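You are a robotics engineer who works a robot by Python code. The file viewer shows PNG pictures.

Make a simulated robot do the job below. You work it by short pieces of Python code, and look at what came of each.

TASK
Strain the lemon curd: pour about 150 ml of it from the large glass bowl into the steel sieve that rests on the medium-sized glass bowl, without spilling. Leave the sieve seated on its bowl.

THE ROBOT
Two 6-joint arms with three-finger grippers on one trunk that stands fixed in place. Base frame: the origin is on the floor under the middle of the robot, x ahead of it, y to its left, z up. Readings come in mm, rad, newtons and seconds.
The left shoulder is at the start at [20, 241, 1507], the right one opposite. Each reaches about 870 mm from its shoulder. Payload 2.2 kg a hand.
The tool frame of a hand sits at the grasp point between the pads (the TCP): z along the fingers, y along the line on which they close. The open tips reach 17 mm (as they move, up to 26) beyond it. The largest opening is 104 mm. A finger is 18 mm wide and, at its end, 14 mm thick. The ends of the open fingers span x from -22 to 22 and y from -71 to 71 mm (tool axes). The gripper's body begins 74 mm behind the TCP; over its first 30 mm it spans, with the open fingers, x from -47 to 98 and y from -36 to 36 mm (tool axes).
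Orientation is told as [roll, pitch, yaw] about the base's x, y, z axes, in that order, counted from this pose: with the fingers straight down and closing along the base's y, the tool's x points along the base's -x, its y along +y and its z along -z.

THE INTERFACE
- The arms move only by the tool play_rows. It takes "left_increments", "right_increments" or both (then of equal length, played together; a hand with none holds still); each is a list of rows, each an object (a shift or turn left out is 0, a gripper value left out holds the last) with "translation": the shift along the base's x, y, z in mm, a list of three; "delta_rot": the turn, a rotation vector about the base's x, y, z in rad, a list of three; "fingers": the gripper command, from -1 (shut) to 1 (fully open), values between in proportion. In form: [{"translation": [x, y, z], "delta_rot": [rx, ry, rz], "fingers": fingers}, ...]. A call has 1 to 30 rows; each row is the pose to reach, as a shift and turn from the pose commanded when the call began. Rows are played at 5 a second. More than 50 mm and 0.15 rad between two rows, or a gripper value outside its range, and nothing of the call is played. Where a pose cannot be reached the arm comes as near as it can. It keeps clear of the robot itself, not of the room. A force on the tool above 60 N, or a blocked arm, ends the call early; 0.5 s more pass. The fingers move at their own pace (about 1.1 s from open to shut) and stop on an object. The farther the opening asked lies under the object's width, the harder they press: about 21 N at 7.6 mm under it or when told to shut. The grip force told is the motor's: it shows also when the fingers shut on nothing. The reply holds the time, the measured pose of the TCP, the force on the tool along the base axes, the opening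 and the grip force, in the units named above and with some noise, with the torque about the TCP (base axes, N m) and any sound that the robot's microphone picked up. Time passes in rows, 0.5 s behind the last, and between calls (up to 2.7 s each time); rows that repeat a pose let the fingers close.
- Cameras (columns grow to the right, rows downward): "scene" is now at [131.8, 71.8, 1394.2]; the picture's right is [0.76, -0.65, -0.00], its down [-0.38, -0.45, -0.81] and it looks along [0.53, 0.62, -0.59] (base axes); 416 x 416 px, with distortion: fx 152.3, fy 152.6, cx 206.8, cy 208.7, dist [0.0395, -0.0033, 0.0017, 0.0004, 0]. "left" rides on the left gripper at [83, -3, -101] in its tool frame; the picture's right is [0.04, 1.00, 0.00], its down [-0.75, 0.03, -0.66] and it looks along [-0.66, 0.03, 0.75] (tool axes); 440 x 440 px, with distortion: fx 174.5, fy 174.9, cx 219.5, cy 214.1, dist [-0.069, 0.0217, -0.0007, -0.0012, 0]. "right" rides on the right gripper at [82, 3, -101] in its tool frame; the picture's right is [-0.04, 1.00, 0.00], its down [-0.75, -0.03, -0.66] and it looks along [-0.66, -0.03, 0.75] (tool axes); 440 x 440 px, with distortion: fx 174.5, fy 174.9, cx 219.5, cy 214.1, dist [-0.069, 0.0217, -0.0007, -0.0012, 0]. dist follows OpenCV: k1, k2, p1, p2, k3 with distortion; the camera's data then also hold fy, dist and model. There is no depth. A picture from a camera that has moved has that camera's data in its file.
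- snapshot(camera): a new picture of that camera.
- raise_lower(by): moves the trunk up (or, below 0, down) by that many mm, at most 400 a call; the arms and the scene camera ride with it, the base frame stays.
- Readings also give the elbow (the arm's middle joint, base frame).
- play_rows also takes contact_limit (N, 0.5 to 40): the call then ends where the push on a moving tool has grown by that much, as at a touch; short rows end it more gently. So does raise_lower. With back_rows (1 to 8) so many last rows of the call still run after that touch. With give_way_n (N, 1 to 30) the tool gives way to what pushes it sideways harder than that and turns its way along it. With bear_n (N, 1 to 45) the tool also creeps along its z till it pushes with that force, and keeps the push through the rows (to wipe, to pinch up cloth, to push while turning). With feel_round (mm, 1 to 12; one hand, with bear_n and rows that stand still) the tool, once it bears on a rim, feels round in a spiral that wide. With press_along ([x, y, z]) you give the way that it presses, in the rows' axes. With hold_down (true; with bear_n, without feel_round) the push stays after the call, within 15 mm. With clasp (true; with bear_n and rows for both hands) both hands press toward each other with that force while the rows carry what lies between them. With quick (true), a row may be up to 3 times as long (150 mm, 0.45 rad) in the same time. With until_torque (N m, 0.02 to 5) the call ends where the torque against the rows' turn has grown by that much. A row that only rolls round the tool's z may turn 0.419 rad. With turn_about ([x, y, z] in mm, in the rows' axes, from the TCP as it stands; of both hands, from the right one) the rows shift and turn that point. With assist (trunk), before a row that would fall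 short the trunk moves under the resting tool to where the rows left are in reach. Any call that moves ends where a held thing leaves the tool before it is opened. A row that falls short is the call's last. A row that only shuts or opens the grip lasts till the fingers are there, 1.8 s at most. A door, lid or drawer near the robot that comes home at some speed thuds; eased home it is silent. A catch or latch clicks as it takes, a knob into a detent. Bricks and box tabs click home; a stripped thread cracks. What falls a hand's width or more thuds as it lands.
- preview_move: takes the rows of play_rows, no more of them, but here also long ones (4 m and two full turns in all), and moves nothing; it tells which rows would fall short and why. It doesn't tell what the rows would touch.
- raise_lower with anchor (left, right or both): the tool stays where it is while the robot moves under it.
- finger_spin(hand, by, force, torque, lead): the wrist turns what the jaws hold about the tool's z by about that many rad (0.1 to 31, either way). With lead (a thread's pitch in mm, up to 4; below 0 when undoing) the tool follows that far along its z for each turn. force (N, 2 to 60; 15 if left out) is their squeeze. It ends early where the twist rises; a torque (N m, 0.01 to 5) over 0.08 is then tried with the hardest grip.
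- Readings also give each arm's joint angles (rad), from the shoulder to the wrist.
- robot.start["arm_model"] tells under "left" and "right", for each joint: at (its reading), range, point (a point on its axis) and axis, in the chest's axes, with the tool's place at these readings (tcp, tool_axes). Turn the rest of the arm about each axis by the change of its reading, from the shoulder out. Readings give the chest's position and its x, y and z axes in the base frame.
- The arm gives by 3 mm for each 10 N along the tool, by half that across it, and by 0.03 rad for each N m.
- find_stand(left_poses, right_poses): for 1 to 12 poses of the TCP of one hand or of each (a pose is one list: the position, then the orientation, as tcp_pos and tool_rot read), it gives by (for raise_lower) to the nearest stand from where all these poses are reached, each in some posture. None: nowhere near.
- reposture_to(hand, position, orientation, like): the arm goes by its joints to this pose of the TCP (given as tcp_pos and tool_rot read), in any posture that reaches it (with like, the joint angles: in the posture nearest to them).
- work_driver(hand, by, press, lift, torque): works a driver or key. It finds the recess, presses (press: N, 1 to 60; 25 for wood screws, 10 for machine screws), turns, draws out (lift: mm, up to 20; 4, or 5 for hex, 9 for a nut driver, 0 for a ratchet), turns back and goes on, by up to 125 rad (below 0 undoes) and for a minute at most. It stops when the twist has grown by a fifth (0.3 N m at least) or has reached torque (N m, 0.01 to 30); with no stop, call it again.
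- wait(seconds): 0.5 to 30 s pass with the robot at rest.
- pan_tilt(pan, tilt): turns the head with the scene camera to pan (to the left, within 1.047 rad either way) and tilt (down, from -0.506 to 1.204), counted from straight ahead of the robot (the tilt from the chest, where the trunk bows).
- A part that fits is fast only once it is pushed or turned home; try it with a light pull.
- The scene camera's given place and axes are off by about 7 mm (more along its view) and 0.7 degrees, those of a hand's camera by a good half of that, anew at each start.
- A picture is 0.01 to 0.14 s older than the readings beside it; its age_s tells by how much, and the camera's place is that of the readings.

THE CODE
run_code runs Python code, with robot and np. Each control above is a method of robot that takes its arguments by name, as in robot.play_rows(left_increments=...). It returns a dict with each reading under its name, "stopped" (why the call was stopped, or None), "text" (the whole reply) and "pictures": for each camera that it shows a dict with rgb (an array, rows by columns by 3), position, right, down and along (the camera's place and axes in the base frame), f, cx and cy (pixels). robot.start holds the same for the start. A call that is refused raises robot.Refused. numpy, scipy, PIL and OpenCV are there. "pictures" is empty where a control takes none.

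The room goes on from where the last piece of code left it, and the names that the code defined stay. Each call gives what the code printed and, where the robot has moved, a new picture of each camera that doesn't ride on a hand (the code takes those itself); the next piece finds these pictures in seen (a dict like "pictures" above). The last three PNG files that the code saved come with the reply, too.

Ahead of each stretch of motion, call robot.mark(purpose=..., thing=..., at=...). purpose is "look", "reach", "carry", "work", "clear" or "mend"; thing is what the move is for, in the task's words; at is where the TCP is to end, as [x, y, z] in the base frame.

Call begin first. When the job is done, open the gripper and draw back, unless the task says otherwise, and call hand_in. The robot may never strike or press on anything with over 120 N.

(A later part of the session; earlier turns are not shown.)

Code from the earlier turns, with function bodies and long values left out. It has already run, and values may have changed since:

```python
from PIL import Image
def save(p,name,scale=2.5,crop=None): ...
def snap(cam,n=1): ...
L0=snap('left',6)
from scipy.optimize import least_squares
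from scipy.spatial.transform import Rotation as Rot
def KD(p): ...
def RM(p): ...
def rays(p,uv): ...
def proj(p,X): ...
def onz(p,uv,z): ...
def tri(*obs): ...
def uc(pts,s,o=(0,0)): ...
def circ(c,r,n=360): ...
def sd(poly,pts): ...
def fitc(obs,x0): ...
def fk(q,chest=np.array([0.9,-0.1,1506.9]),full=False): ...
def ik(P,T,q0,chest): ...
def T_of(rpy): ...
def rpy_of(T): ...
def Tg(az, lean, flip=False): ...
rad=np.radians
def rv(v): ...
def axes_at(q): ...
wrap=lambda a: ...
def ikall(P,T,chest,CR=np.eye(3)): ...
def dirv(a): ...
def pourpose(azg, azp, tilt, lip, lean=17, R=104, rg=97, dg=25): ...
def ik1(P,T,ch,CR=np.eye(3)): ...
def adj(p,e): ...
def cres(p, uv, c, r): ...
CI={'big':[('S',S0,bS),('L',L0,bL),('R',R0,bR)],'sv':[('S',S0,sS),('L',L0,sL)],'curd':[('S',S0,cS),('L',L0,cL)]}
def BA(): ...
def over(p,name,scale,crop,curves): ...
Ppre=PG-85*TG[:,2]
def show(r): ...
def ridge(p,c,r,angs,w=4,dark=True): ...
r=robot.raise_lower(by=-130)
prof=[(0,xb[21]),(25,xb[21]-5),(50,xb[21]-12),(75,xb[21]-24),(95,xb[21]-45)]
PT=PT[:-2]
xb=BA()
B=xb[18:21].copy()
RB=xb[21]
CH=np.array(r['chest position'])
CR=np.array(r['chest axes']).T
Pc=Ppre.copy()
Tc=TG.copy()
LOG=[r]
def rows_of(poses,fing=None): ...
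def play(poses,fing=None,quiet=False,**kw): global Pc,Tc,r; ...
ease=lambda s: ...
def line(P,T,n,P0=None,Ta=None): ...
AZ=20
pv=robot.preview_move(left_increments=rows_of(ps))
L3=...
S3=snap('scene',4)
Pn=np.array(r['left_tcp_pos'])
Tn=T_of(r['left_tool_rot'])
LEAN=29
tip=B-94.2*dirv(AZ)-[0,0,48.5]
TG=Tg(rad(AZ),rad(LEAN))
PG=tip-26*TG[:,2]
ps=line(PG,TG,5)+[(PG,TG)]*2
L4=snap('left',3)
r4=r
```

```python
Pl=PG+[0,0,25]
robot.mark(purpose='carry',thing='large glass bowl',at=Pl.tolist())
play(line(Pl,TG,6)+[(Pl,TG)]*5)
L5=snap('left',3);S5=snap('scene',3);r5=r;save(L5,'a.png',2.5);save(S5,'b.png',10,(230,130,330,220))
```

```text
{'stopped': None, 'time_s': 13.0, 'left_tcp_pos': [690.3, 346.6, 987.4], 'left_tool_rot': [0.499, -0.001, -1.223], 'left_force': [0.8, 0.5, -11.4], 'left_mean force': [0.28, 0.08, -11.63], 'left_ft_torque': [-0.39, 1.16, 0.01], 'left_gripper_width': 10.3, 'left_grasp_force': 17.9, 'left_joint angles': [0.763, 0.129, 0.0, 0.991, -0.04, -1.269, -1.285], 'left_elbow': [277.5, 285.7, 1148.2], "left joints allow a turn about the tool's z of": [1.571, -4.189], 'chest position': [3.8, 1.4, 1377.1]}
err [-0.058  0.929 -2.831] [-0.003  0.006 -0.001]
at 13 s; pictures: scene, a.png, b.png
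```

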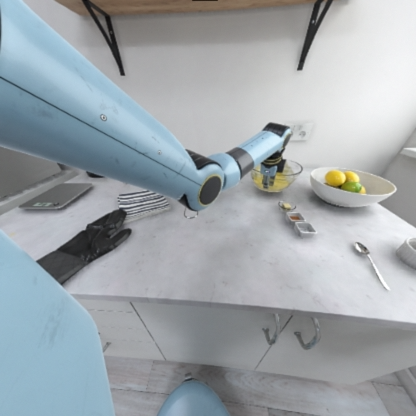

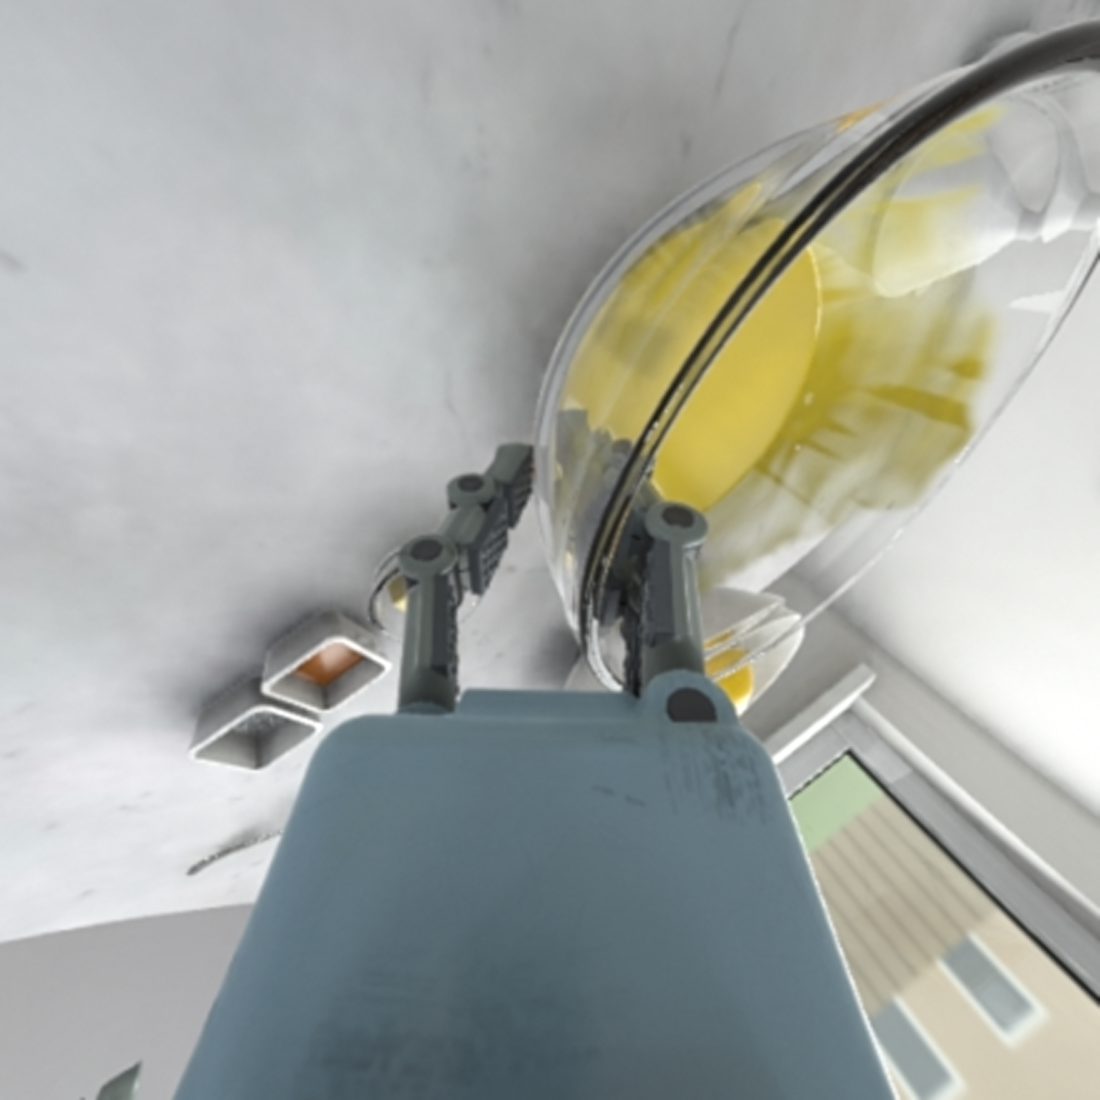

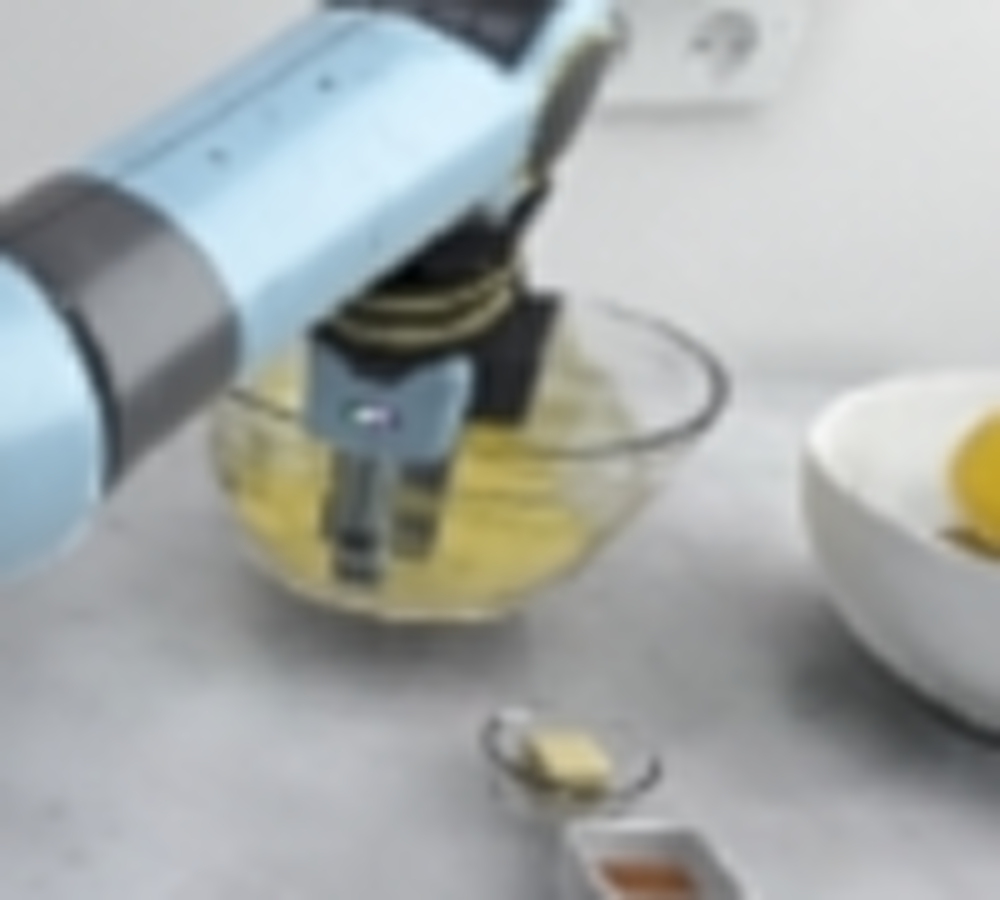

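```python
CI['sv'].append(('S',S3,uc([(157,370),(185,305),(280,248),(400,215),(520,205),(640,225),(720,268),(755,330),(735,395),(660,447),(560,472),(300,467),(200,432)],14,(162,155))))
xb=BA();SV=xb[22:25].copy();RS=xb[25]
P4=np.array(r4['left_tcp_pos']);T4=T_of(r4['left_tool_rot'])
Bt=T4.T@(B-P4);Rt=T4.T@rv([0,0,rad(AZ)])@rv([0,rad(.5),0])   # bowl frame in the tool: x from grip to far lip, z up
from scipy.interpolate import PchipInterpolator as PI
rin=PI([0,25,50,77,90,96],[105,100.5,93,78,62,45]);rout=PI([0,25,50,77,92,101],[110,105,98,84,68,48])
g=np.mgrid[-106:106:2.,-106:106:2.,-95.5:0:1.].reshape(3,-1).T;g=g[np.hypot(g[:,0],g[:,1])<rin(-g[:,2])]
print('V0',(g[:,2]<-77).sum()*4e-3)
for t in range(36,76,3):
    Q=rv([0,rad(t),0]);z=(g-[105,0,0])@Q[2];print(t,round((z<0).sum()*4e-3),round((z<4).sum()*4e-3),end=' | ')
print()
hull=np.vstack([circ([0,0,-h],float(rout(h)),48) for h in (0,10,20,30,40,50,60,70,80,90,96,101)])
def bowl_of(P,T): return P+T@Bt,T@Rt
def pose_b(azg,off,tilt,lip):
    Rb=rv(dirv(azg+off+90)*rad(tilt))@rv([0,0,rad(azg)]);c=lip-Rb@(108*dirv(off));T=Rb@Rt.T;return c-T@Bt,T
hd=np.array([306,354,996.]);obst=np.vstack([circ(SV+[0,0,3],RS+4,72),circ(SV-[0,0,30],RS-3,48),circ(SV-[0,0,60],RS-15,48)]+[np.linspace(SV+RS*dirv(230.6),hd,20)+s*dirv(320.6) for s in(-22,22)]+[(SV+115*dirv(a))[None] for a in (5,95)])
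from scipy.spatial import cKDTree
KT=cKDTree(obst)
def clear(P,T):
    c,Rb=bowl_of(P,T);H=c+hull@Rb.T;return round(float(KT.query(H)[0].min())),round(float(H[:,2].min()))
print('hooks',onz(adj(L0,xb[6:12]),uc([(738,620),(1120,352)],7,(160,130)),SV[2])-SV)
CH=np.array(r['chest position']);CR=np.array(r['chest axes']).T
for dz in (0,80):
  for azg,off in ((100,0),(110,0),(120,0),(130,0),(140,0),(100,15),(110,15),(120,15)):
    ms=[];cl=[]
    for tilt,back,h in ((0,150,40),(15,130,50),(30,85,55),(42,45,55),(52,35,45),(62,35,40),(70,35,40)):
        P,T=pose_b(azg,off,tilt,SV-back*dirv(azg+off)+[0,0,h]);q,m=ik1(P,T,CH+[0,0,dz],CR);ms.append(m);cl.append(clear(P,T)[0])
        if tilt==52: q52=q
    print(dz,azg,off,np.round(ms,2),cl,q52,fk(q52,CH+[0,0,dz],True)[2][3].round())
```

```text
rms 0.8798400077321749
[[  0.268  -2.456  -6.465  -5.31   -8.823  10.451]
 [  3.921  -0.304  -2.998  -3.233  -4.2   -10.038]
 [ -0.995  -1.711   5.162  -0.42    0.659  -8.303]]
big [790.731 382.123 990.619 107.459] [1.407 1.076 2.532 0.303]
sv [478.333 563.883 990.698  93.818] [1.985 1.236 2.821 0.506]
curd [913.479  77.937] [2.597 0.258]
[[ 306.024  354.297  995.786]
 [ 695.89   247.943  913.575]
 [ 570.793  -54.575  893.006]
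 [ 714.385 -282.799  888.05 ]
 [ 612.528  916.471  938.211]
 [ 346.602  561.131  895.168]
 [ 390.49   755.183  903.398]
 [ 985.286  552.848 1001.114]]
V0 263.084
36 554 648 | 39 457 544 | 42 374 452 | 45 304 380 | 48 243 308 | 51 191 249 | 54 146 199 | 57 108 155 | 60 76 118 | 63 51 87 | 66 31 62 | 69 17 41 | 72 8 26 | 75 2 16 | 
hooks [[128.457  10.932   0.   ]
 [-12.475 125.653   0.   ]]
0 100 0 [ 0.07 -0.15 -0.31 -0.27 -0.16 -0.06 -0.01] [57, 48, 25, 15, 15, 22, 30] [ 0.775  0.596  0.     1.515  1.071 -2.168  0.446] [ 244.  435. 1196.]
0 110 0 [ 0.22 -0.03 -0.19 -0.19 -0.1   0.01  0.09] [57, 48, 25, 15, 15, 22, 30] [ 0.827  0.564  0.     1.425  0.965 -2.104  0.523] [ 258.  426. 1204.]
0 120 0 [-9.    0.28 -0.04 -0.1  -0.02  0.09  0.19] [57, 48, 25, 15, 15, 22, 30] [ 0.881  0.543  0.     1.327  0.866 -2.031  0.599] [ 269.  420. 1214.]
0 130 0 [-9.   -9.    0.17  0.01  0.05  0.16  0.29] [57, 48, 25, 15, 15, 22, 30] [ 0.935  0.53   0.     1.224  0.774 -1.952  0.678] [ 280.  416. 1226.]
0 140 0 [-9.   -9.   -9.    0.14  0.14  0.24  0.37] [57, 48, 25, 15, 15, 22, 30] [ 0.991  0.524  0.     1.115  0.688 -1.87   0.76 ] [ 289.  414. 1240.]
0 100 15 [ 0.21  0.02 -0.14 -0.11  0.04  0.24  0.41] [57, 48, 25, 15, 15, 22, 30] [ 0.69   0.637  0.     1.641  1.011 -1.963  0.472] [ 222.  447. 1184.]
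0 110 15 [-9.    0.21 -0.01 -0.04  0.08  0.28  0.48] [57, 48, 25, 15, 15, 22, 30] [ 0.746  0.588  0.     1.557  0.874 -1.927  0.55 ] [ 240.  433. 1188.]
0 120 15 [-9.   -9.    0.14  0.04  0.13  0.31  0.52] [57, 48, 25, 15, 15, 22, 30] [ 0.802  0.551  0.     1.462  0.747 -1.879  0.628] [ 255.  422. 1196.]
80 100 0 [ 0.15  0.04 -0.13 -0.11 -0.01  0.07  0.11] [57, 48, 25, 15, 15, 22, 30] [ 0.624  0.582  0.     1.488  1.012 -2.019  0.344] [ 216.  431. 1242.]
80 110 0 [-9.    0.17 -0.01 -0.03  0.05  0.15  0.22] [57, 48, 25, 15, 15, 22, 30] [ 0.682  0.552  0.     1.398  0.928 -1.953  0.438] [ 231.  422. 1250.]
80 120 0 [-9.   -9.    0.13  0.06  0.13  0.23  0.33] [57, 48, 25, 15, 15, 22, 30] [ 0.741  0.532  0.     1.299  0.847 -1.879  0.53 ] [ 246.  416. 1260.]
80 130 0 [-9.   -9.    0.36  0.17  0.21  0.31  0.43] [57, 48, 25, 15, 15, 22, 30] [ 0.8    0.52   0.     1.194  0.771 -1.801  0.621] [ 258.  413. 1272.]
80 140 0 [-9.   -9.   -9.    0.29  0.29  0.39  0.52] [57, 48, 25, 15, 15, 22, 30] [ 0.861  0.515  0.     1.083  0.699 -1.719  0.714] [ 270.  411. 1286.]
80 100 15 [-9.    0.21  0.04  0.06  0.21  0.39  0.54] [57, 48, 25, 15, 15, 22, 30] [ 0.533  0.618  0.     1.612  0.961 -1.801  0.388] [ 192.  441. 1232.]
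80 110 15 [-9.    0.35  0.16  0.13  0.24  0.43  0.62] [57, 48, 25, 15, 15, 22, 30] [ 0.596  0.572  0.     1.527  0.843 -1.763  0.484] [ 211.  428. 1236.]
80 120 15 [-9.   -9.    0.32  0.21  0.29  0.47  0.67] [57, 48, 25, 15, 15, 22, 30] [ 0.658  0.537  0.     1.432  0.732 -1.715  0.58 ] [ 228.  418. 1243.]
at 13 s; pictures: none, as the robot has not moved
```

```python
AP=127
def lipat(t): return SV-np.interp(t,[36,46,60],[25,18,18])*dirv(AP)+[0,0,np.interp(t,[36,46,55,65],[78,60,48,40])]
def ppose(t): return pose_b(AP,0,t,lipat(t))
def carry(Pa,Ta,n=30,t1=36):
    Pb,Tb=ppose(t1);out=[]
    w0=Rot.from_matrix(Ta@(rv([0,0,rad(AZ)])@Rt.T).T).as_rotvec()
    for i in range(1,n+1):
        u=i/n;s=ease(min(1,u/.85));s2=ease(np.clip((u-.4)/.6,0,1));az=AZ+(AP-AZ)*s;t=t1*s2
        T=rv(w0*(1-s))@rv(dirv(az+90)*rad(t))@rv([0,0,rad(az)])@Rt.T
        P=Pa+(Pb-Pa)*np.array([ease(u),ease(u),s2]);out.append((P,T))
    return out
ps=carry(Pc+[0,0,130],Tc)
print([round(float(ik1(P,T,CH+[0,0,130],CR)[1]),2) for P,T in ps]);print([clear(P,T) for P,T in ps])
print([(t,clear(*ppose(t)),round(float(ik1(*ppose(t),CH+[0,0,130],CR)[1]),2)) for t in range(36,70,4)])
ok=min(ik1(P,T,CH+[0,0,130],CR)[1] for P,T in ps)>.1
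if ok:
    robot.mark(purpose='carry',thing='large glass bowl',at=ps[-1][0].tolist())
    r=robot.raise_lower(by=130);LOG.append(r);show(r);Pc=Pc+[0,0,130]
    print(robot.preview_move(left_increments=rows_of(ps))['text'])
    L6=snap('left',2);save(L6,'a.png',2)
```

```text
[0.53, 0.52, 0.52, 0.51, 0.5, 0.49, 0.48, 0.47, 0.46, 0.46, 0.45, 0.45, 0.44, 0.45, 0.46, 0.46, 0.42, 0.41, 0.38, 0.34, 0.29, 0.26, 0.23, 0.21, 0.2, 0.19, 0.19, 0.19, 0.19, 0.19]
[(194, 1048), (191, 1048), (187, 1048), (181, 1048), (174, 1048), (166, 1048), (156, 1047), (146, 1047), (134, 1047), (122, 1047), (110, 1047), (99, 1047), (87, 1047), (77, 1046), (68, 1044), (60, 1042), (53, 1039), (48, 1036), (43, 1034), (39, 1031), (36, 1029), (34, 1027), (31, 1025), (30, 1023), (28, 1021), (27, 1020), (26, 1019), (26, 1018), (26, 1018), (26, 1018)]
[(36, (26, 1018), 0.19), (40, (24, 1016), 0.19), (44, (22, 1015), 0.21), (48, (21, 1014), 0.23), (52, (21, 1014), 0.27), (56, (22, 1015), 0.31), (60, (24, 1016), 0.35), (64, (26, 1018), 0.41), (68, (30, 1021), 0.46)]
{'stopped': None, 'time_s': 15.0, 'left_tcp_pos': [690.2, 345.5, 1117.0], 'left_tool_rot': [0.503, 0.002, -1.22], 'left_force': [0.0, 0.2, -12.6], 'left_ft_torque': [-0.42, 1.18, 0.01], 'left_gripper_width': 10.3, 'left_grasp_force': 17.9, 'left_joint angles': [0.756, 0.126, 0.0, 0.979, -0.047, -1.251, -1.281], 'left_elbow': [276.7, 282.5, 1280.8], 'chest position': [2.5, 1.5, 1508.2]}
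every row is in reach
at 15 s; pictures: scene, a.png
```

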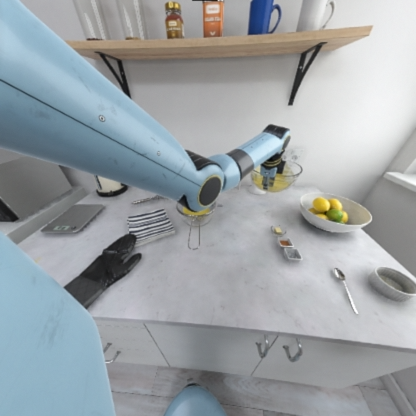

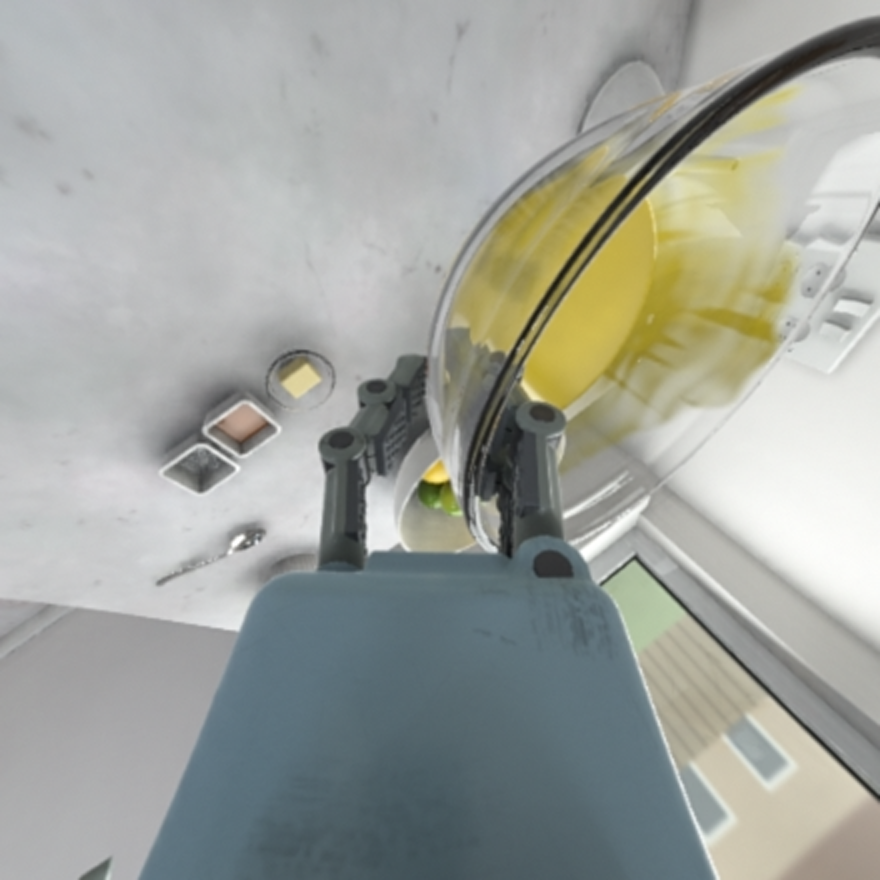

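```python
Pup=Pc.copy()
robot.mark(purpose='carry',thing='large glass bowl',at=ps[-1][0].tolist())
play(ps)
r=robot.wait(seconds=3);LOG.append(r);show(r);rA=r
def look():
    global Ln,Sn
    Ln=snap('left',2);Sn=snap('scene',3);save(Ln,'a.png',4,(200,0,440,280));save(Sn,'b.png',10,(165,150,270,240))
look();LA,SA=Ln,Sn
```

```text
{'stopped': None, 'time_s': 21.9, 'left_tcp_pos': [611.1, 391.8, 1173.5], 'left_tool_rot': [-0.142, -0.004, 0.645], 'left_force': [0.4, 0.7, -11.7], 'left_ft_torque': [-0.72, -0.59, 0.01], 'left_gripper_width': 10.7, 'left_grasp_force': 17.9, 'left_joint angles': [0.852, 0.328, 0.0, 1.002, 0.354, -1.801, 0.494], 'left_elbow': [283.6, 354.5, 1317.6], "left joints allow a turn about the tool's z of": [3.491, -2.443], 'chest position': [2.1, 1.0, 1509.4]}
err [ 3.055 -0.269  0.705] [-0.002 -0.007 -0.001]
{'stopped': None, 'time_s': 25.2, 'left_tcp_pos': [610.4, 392.3, 1171.3], 'left_tool_rot': [-0.137, -0.004, 0.645], 'left_force': [1.0, -0.2, -12.2], 'left_mean force': [0.06, 0.05, -11.85], 'left_ft_torque': [-0.79, -0.54, 0.02], 'left_gripper_width': 10.7, 'left_grasp_force': 18.2, 'left_joint angles': [0.857, 0.325, 0.0, 0.995, 0.344, -1.803, 0.494], 'left_elbow': [286.8, 351.4, 1317.4], 'chest position': [2.1, 1.0, 1509.4]}
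at 25 s; pictures: scene, a.png, b.png
```

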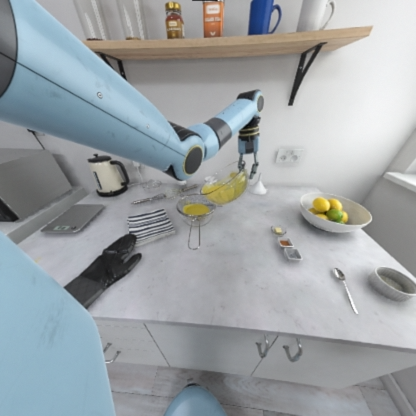

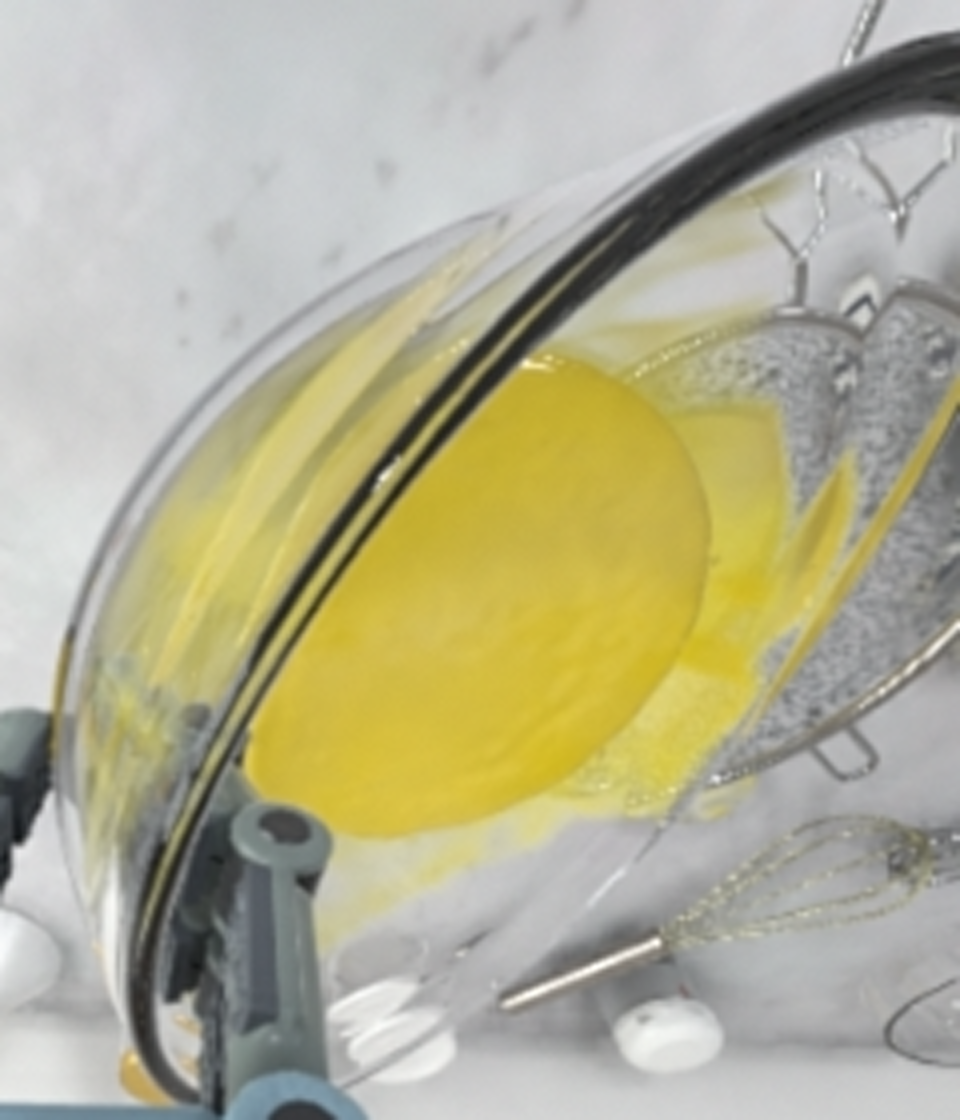

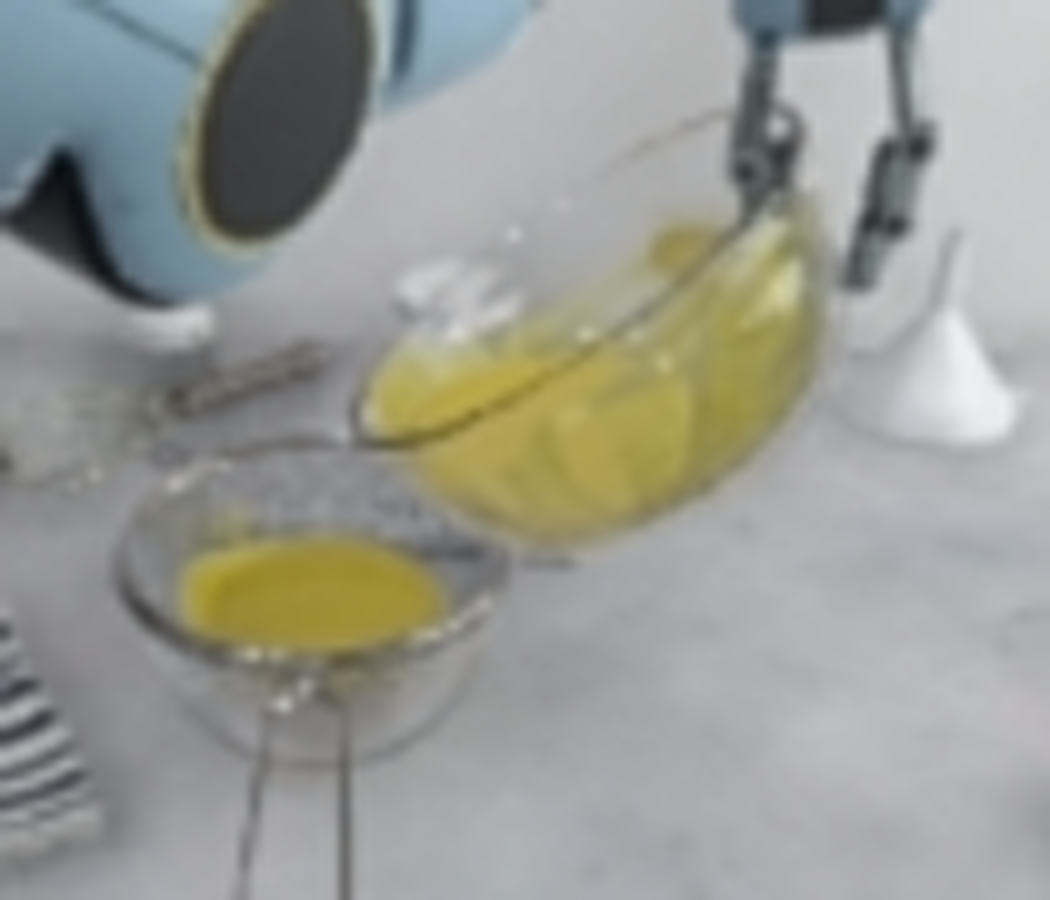

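```python
def state(rr):
    P=np.array(rr['left_tcp_pos']);T=T_of(rr['left_tool_rot']);c,Rb=bowl_of(P,T);return c,Rb,np.degrees(np.arccos(Rb[2,2]))
c,Rb,t=state(rA);lip=c+Rb@[107,0,0];print(t,lip-SV)
cv=[c+circ([0,0,0],107.4)@Rb.T,circ(SV,RS),np.linspace(lip,lip-[0,0,110],20)]
over(adj(SA,xb[:6]),'a.png',10,(165,150,270,240),cv);over(adj(LA,xb[6:12]),'b.png',4,(200,0,440,280),cv)
def onwall(p,uv,c,Rb):
    out=[]
    for d in rays(p,uv):
        X=p['position']+np.arange(100,450,.5)[:,None]*d;b=(X-c)@Rb
        ins=(b[:,2]<0)&(b[:,2]>-96)&(np.hypot(b[:,0],b[:,1])<rin(np.clip(-b[:,2],0,96)))
        if ins.any(): i=np.where(ins)[0][-1];out.append(np.r_[b[i],X[i,2]])
    return np.array(out)
w=onwall(adj(LA,xb[6:12]),uc([(560,357),(630,385),(685,445),(710,520),(700,610),(660,685),(570,778),(480,820),(380,837)],4,(200,0)),c,Rb);print(w,lip)
print('vol',(((g@Rb.T+c)[:,2])<w[:,3].mean()).sum()*4e-3)
# curd already in the sieve
sc=uc([(618,340),(635,270),(680,210),(740,180),(800,180),(860,205),(895,260),(895,320),(860,385),(800,425),(740,435),(680,425),(635,390)],7,(160,130))
for z in (945,950,955,960,965):
    X=onz(adj(L0,xb[6:12]),sc,z);f=least_squares(lambda x:np.hypot(*(X[:,:2]-x[:2]).T)-x[2],[480,560,60]);print(z,f.x-np.r_[SV[:2],0])
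```

```text
36.081305482070235 [ 18.549 -20.066  76.827]
[[  46.522   73.825  -62.535 1052.275]
 [  61.174   69.555  -50.707 1053.225]
 [  77.098   58.125  -38.773 1053.542]
 [  90.197   41.592  -29.076 1053.738]
 [  99.041   18.063  -22.133 1054.245]
 [ 100.894   -5.952  -21.169 1054.039]
 [  90.485  -42.018  -26.589 1055.948]
 [  72.035  -63.815  -39.576 1056.414]
 [  45.356  -76.894  -58.453 1056.928]] [ 496.882  543.817 1067.525]
vol 272.344
945 [ 5.712  1.222 57.194]
950 [ 3.066 -0.393 56.544]
955 [ 0.42  -2.008 55.893]
960 [-2.226 -3.623 55.242]
965 [-4.871 -5.238 54.592]
at 25 s; pictures: a.png, b.png
```

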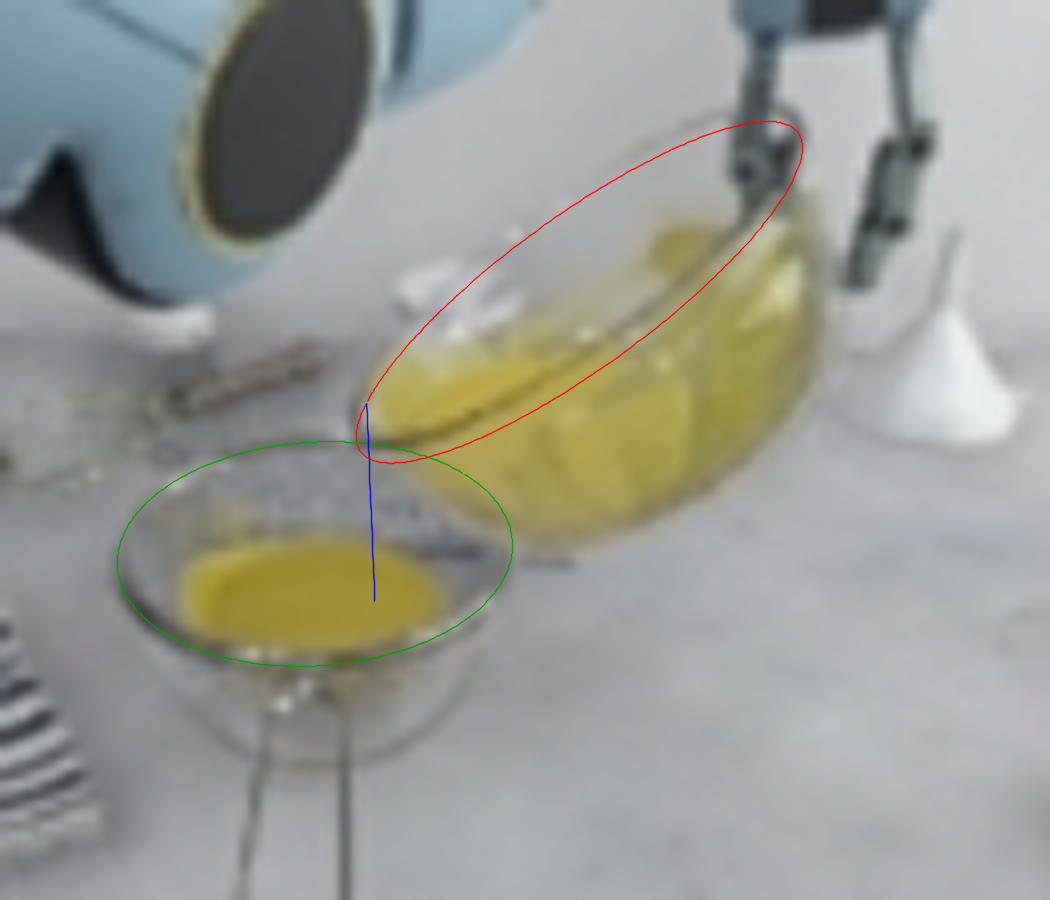

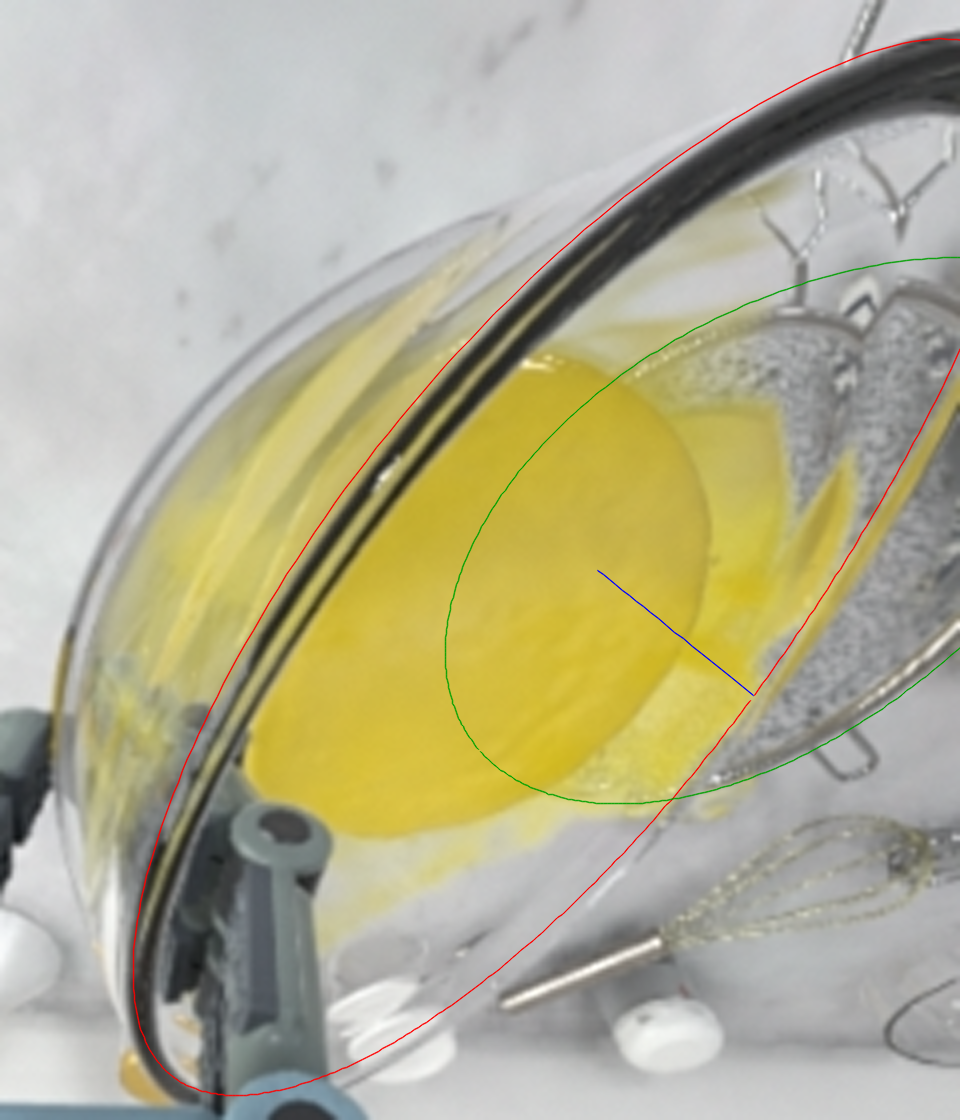

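```python
def tilt(t0,t1,n): return [ppose(t0+(t1-t0)*ease(i/n)) for i in range(1,n+1)]
robot.mark(purpose='work',thing='lemon curd from the large glass bowl into the steel sieve',at=ppose(58)[0].tolist())
play(tilt(36,52,14))
r=robot.wait(seconds=2);LOG.append(r);show(r);print(state(r)[2])
look();LB,SB,rB=Ln,Sn,r
```

```text
{'stopped': None, 'time_s': 29.1, 'left_tcp_pos': [582.4, 426.7, 1194.9], 'left_tool_rot': [-0.411, 0.002, 0.648], 'left_force': [-0.6, -0.5, -11.8], 'left_ft_torque': [-0.58, -0.42, 0.0], 'left_gripper_width': 10.6, 'left_grasp_force': 17.7, 'left_joint angles': [0.702, 0.541, 0.0, 1.194, 0.808, -1.742, 0.543], 'left_elbow': [232.1, 416.4, 1306.2], "left joints allow a turn about the tool's z of": [3.491, -2.443], 'chest position': [1.9, 1.0, 1509.4]}
err [ 0.272  0.238 -0.31 ] [0.002 0.003 0.002]
{'stopped': None, 'time_s': 31.4, 'left_tcp_pos': [582.5, 427.0, 1194.7], 'left_tool_rot': [-0.41, 0.002, 0.647], 'left_force': [0.1, -0.5, -12.4], 'left_mean force': [-0.24, 0.0, -11.85], 'left_ft_torque': [-0.6, -0.41, -0.01], 'left_gripper_width': 10.6, 'left_grasp_force': 18.0, 'left_joint angles': [0.702, 0.541, 0.0, 1.192, 0.81, -1.742, 0.541], 'left_elbow': [232.1, 416.4, 1306.2], 'chest position': [2.1, 1.1, 1509.4]}
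51.722518108796336
at 31 s; pictures: scene, a.png, b.png
```

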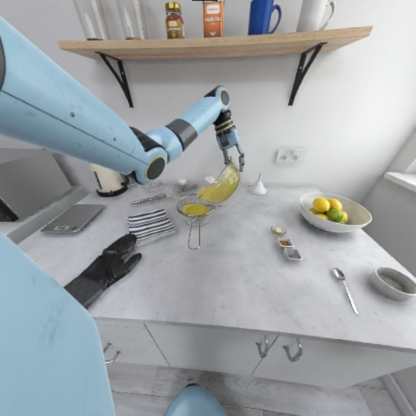

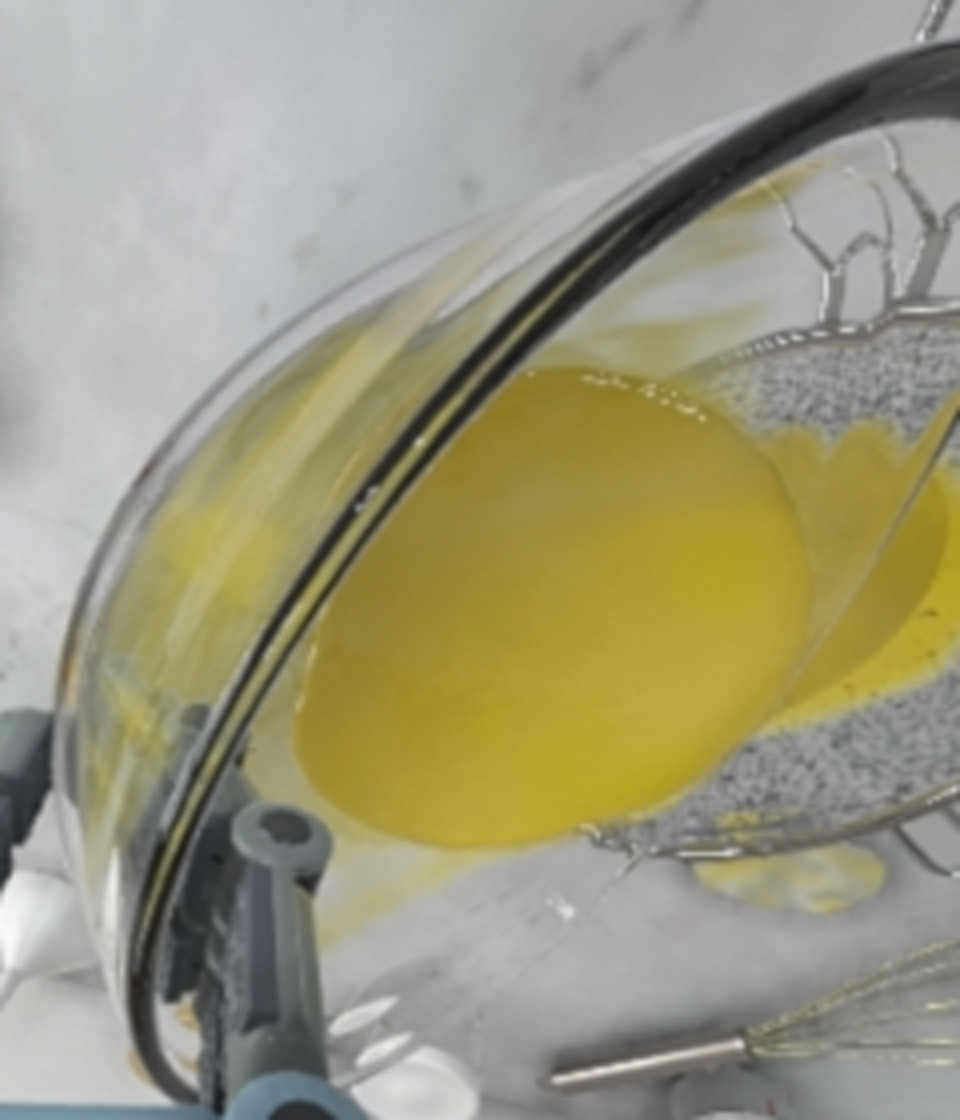

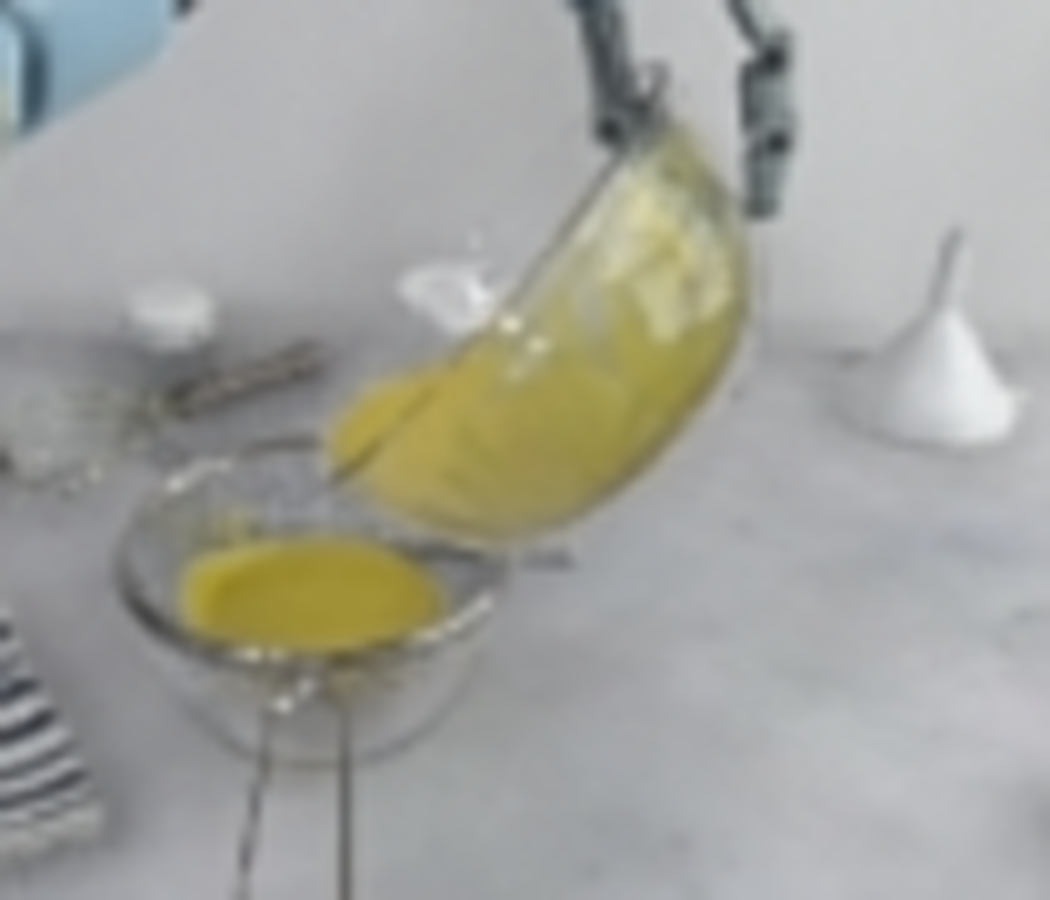

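```python
W0=11.85;WL=[]
def weigh(s):
    global r
    r=robot.wait(seconds=s);LOG.append(r);w=-r['left_mean force'][2];WL.append((r['time_s'],s,w))
    print(r['time_s'],r['left_mean force'],r['left_ft_torque'],'out g',round((W0-w)/9.81e-3),'tilt',round(state(r)[2],1));return (W0-w)/9.81e-3
play(tilt(52,58,7),quiet=True);TC=58
for i in range(2):
    if weigh(1.5)>125:
        play(tilt(58,44,6),quiet=True);TC=44;break
look()
```

```text
34.9 [0.28, -0.11, -12.06] [-0.46, -0.34, 0.03] out g -21 tilt 57.5
36.7 [0.02, -0.02, -11.8] [-0.46, -0.31, 0.05] out g 5 tilt 58.1
at 40 s; pictures: scene, a.png, b.png
```

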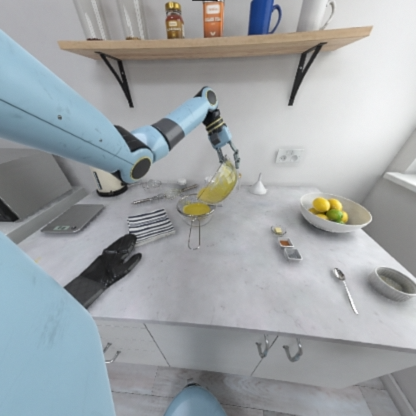

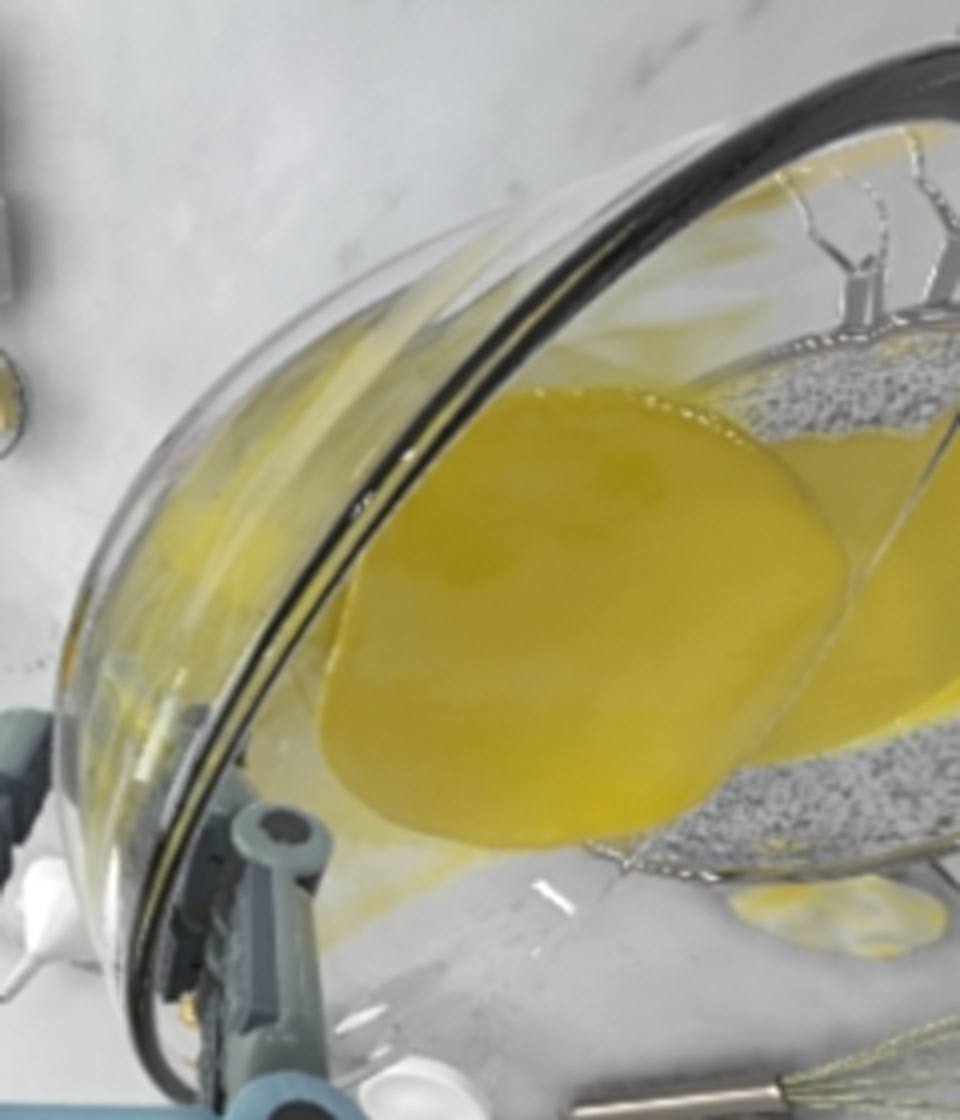

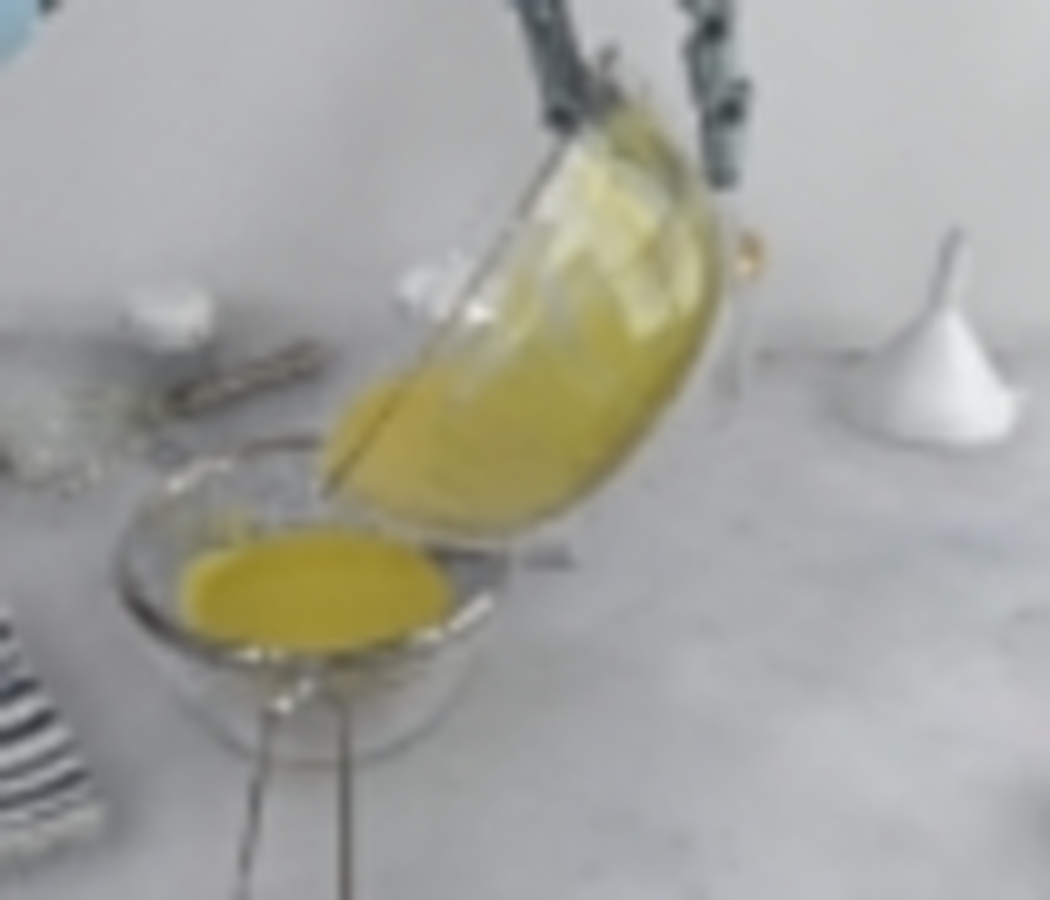

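```python
weigh(3)
Ln=snap('left',1);Sn=snap('scene',2);LC,SC,rC=Ln,Sn,r
def svc(z): return circ([SV[0],SV[1],z],np.sqrt(105.2**2-(51.1+SV[2]-z)**2))
cv=[svc(953),svc(958),svc(965),circ(SV,RS)]
over(adj(LB,xb[6:12]),'t1.png',6,(340,60,440,240),cv);over(adj(LC,xb[6:12]),'t2.png',6,(340,60,440,240),cv)
over(adj(SB,xb[:6]),'t3.png',20,(172,187,222,222),cv[:1]);over(adj(SC,xb[:6]),'t4.png',20,(172,187,222,222),cv[:2])
import os
def cat(ns,o,ax):
    Image.fromarray(np.concatenate([np.array(Image.open(n)) for n in ns],ax)).save(o)
    for n in ns: os.remove(n)
cat(['t1.png','t2.png'],'a.png',1);cat(['t3.png','t4.png'],'b.png',0)
for p,rr,pts in ((LB,rB,[(540,370),(620,375),(700,405),(770,465),(805,540),(812,620),(690,790),(580,832),(490,848),(400,835),(297,740),(315,640)]),(LC,rC,[(520,391),(620,392),(700,412),(770,450),(820,510),(847,575),(690,805),(620,835),(530,847),(430,835),(350,795),(321,720),(340,620)])):
    c,Rb,t=state(rr);w=onwall(adj(p,xb[6:12]),uc(pts,4,(200,0)),c,Rb);print(w[:,3]-(c+Rb@[105,0,0])[2]);print('vol',(((g@Rb.T+c)[:,2])<w[:,3].mean()).sum()*4e-3)
```

```text
45.7 [0.06, -0.1, -11.28] [-0.43, -0.3, 0.0] out g 58 tilt 58.0
[5.065 5.429 5.259 4.556 3.332 6.013 7.965 7.964 4.864 4.061]
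vol 258.464
[ 9.905  9.711  9.756  9.291  7.899  9.549 11.451 12.976 12.873  9.42   8.533]
vol 222.036
at 48 s; pictures: scene, a.png, b.png
```

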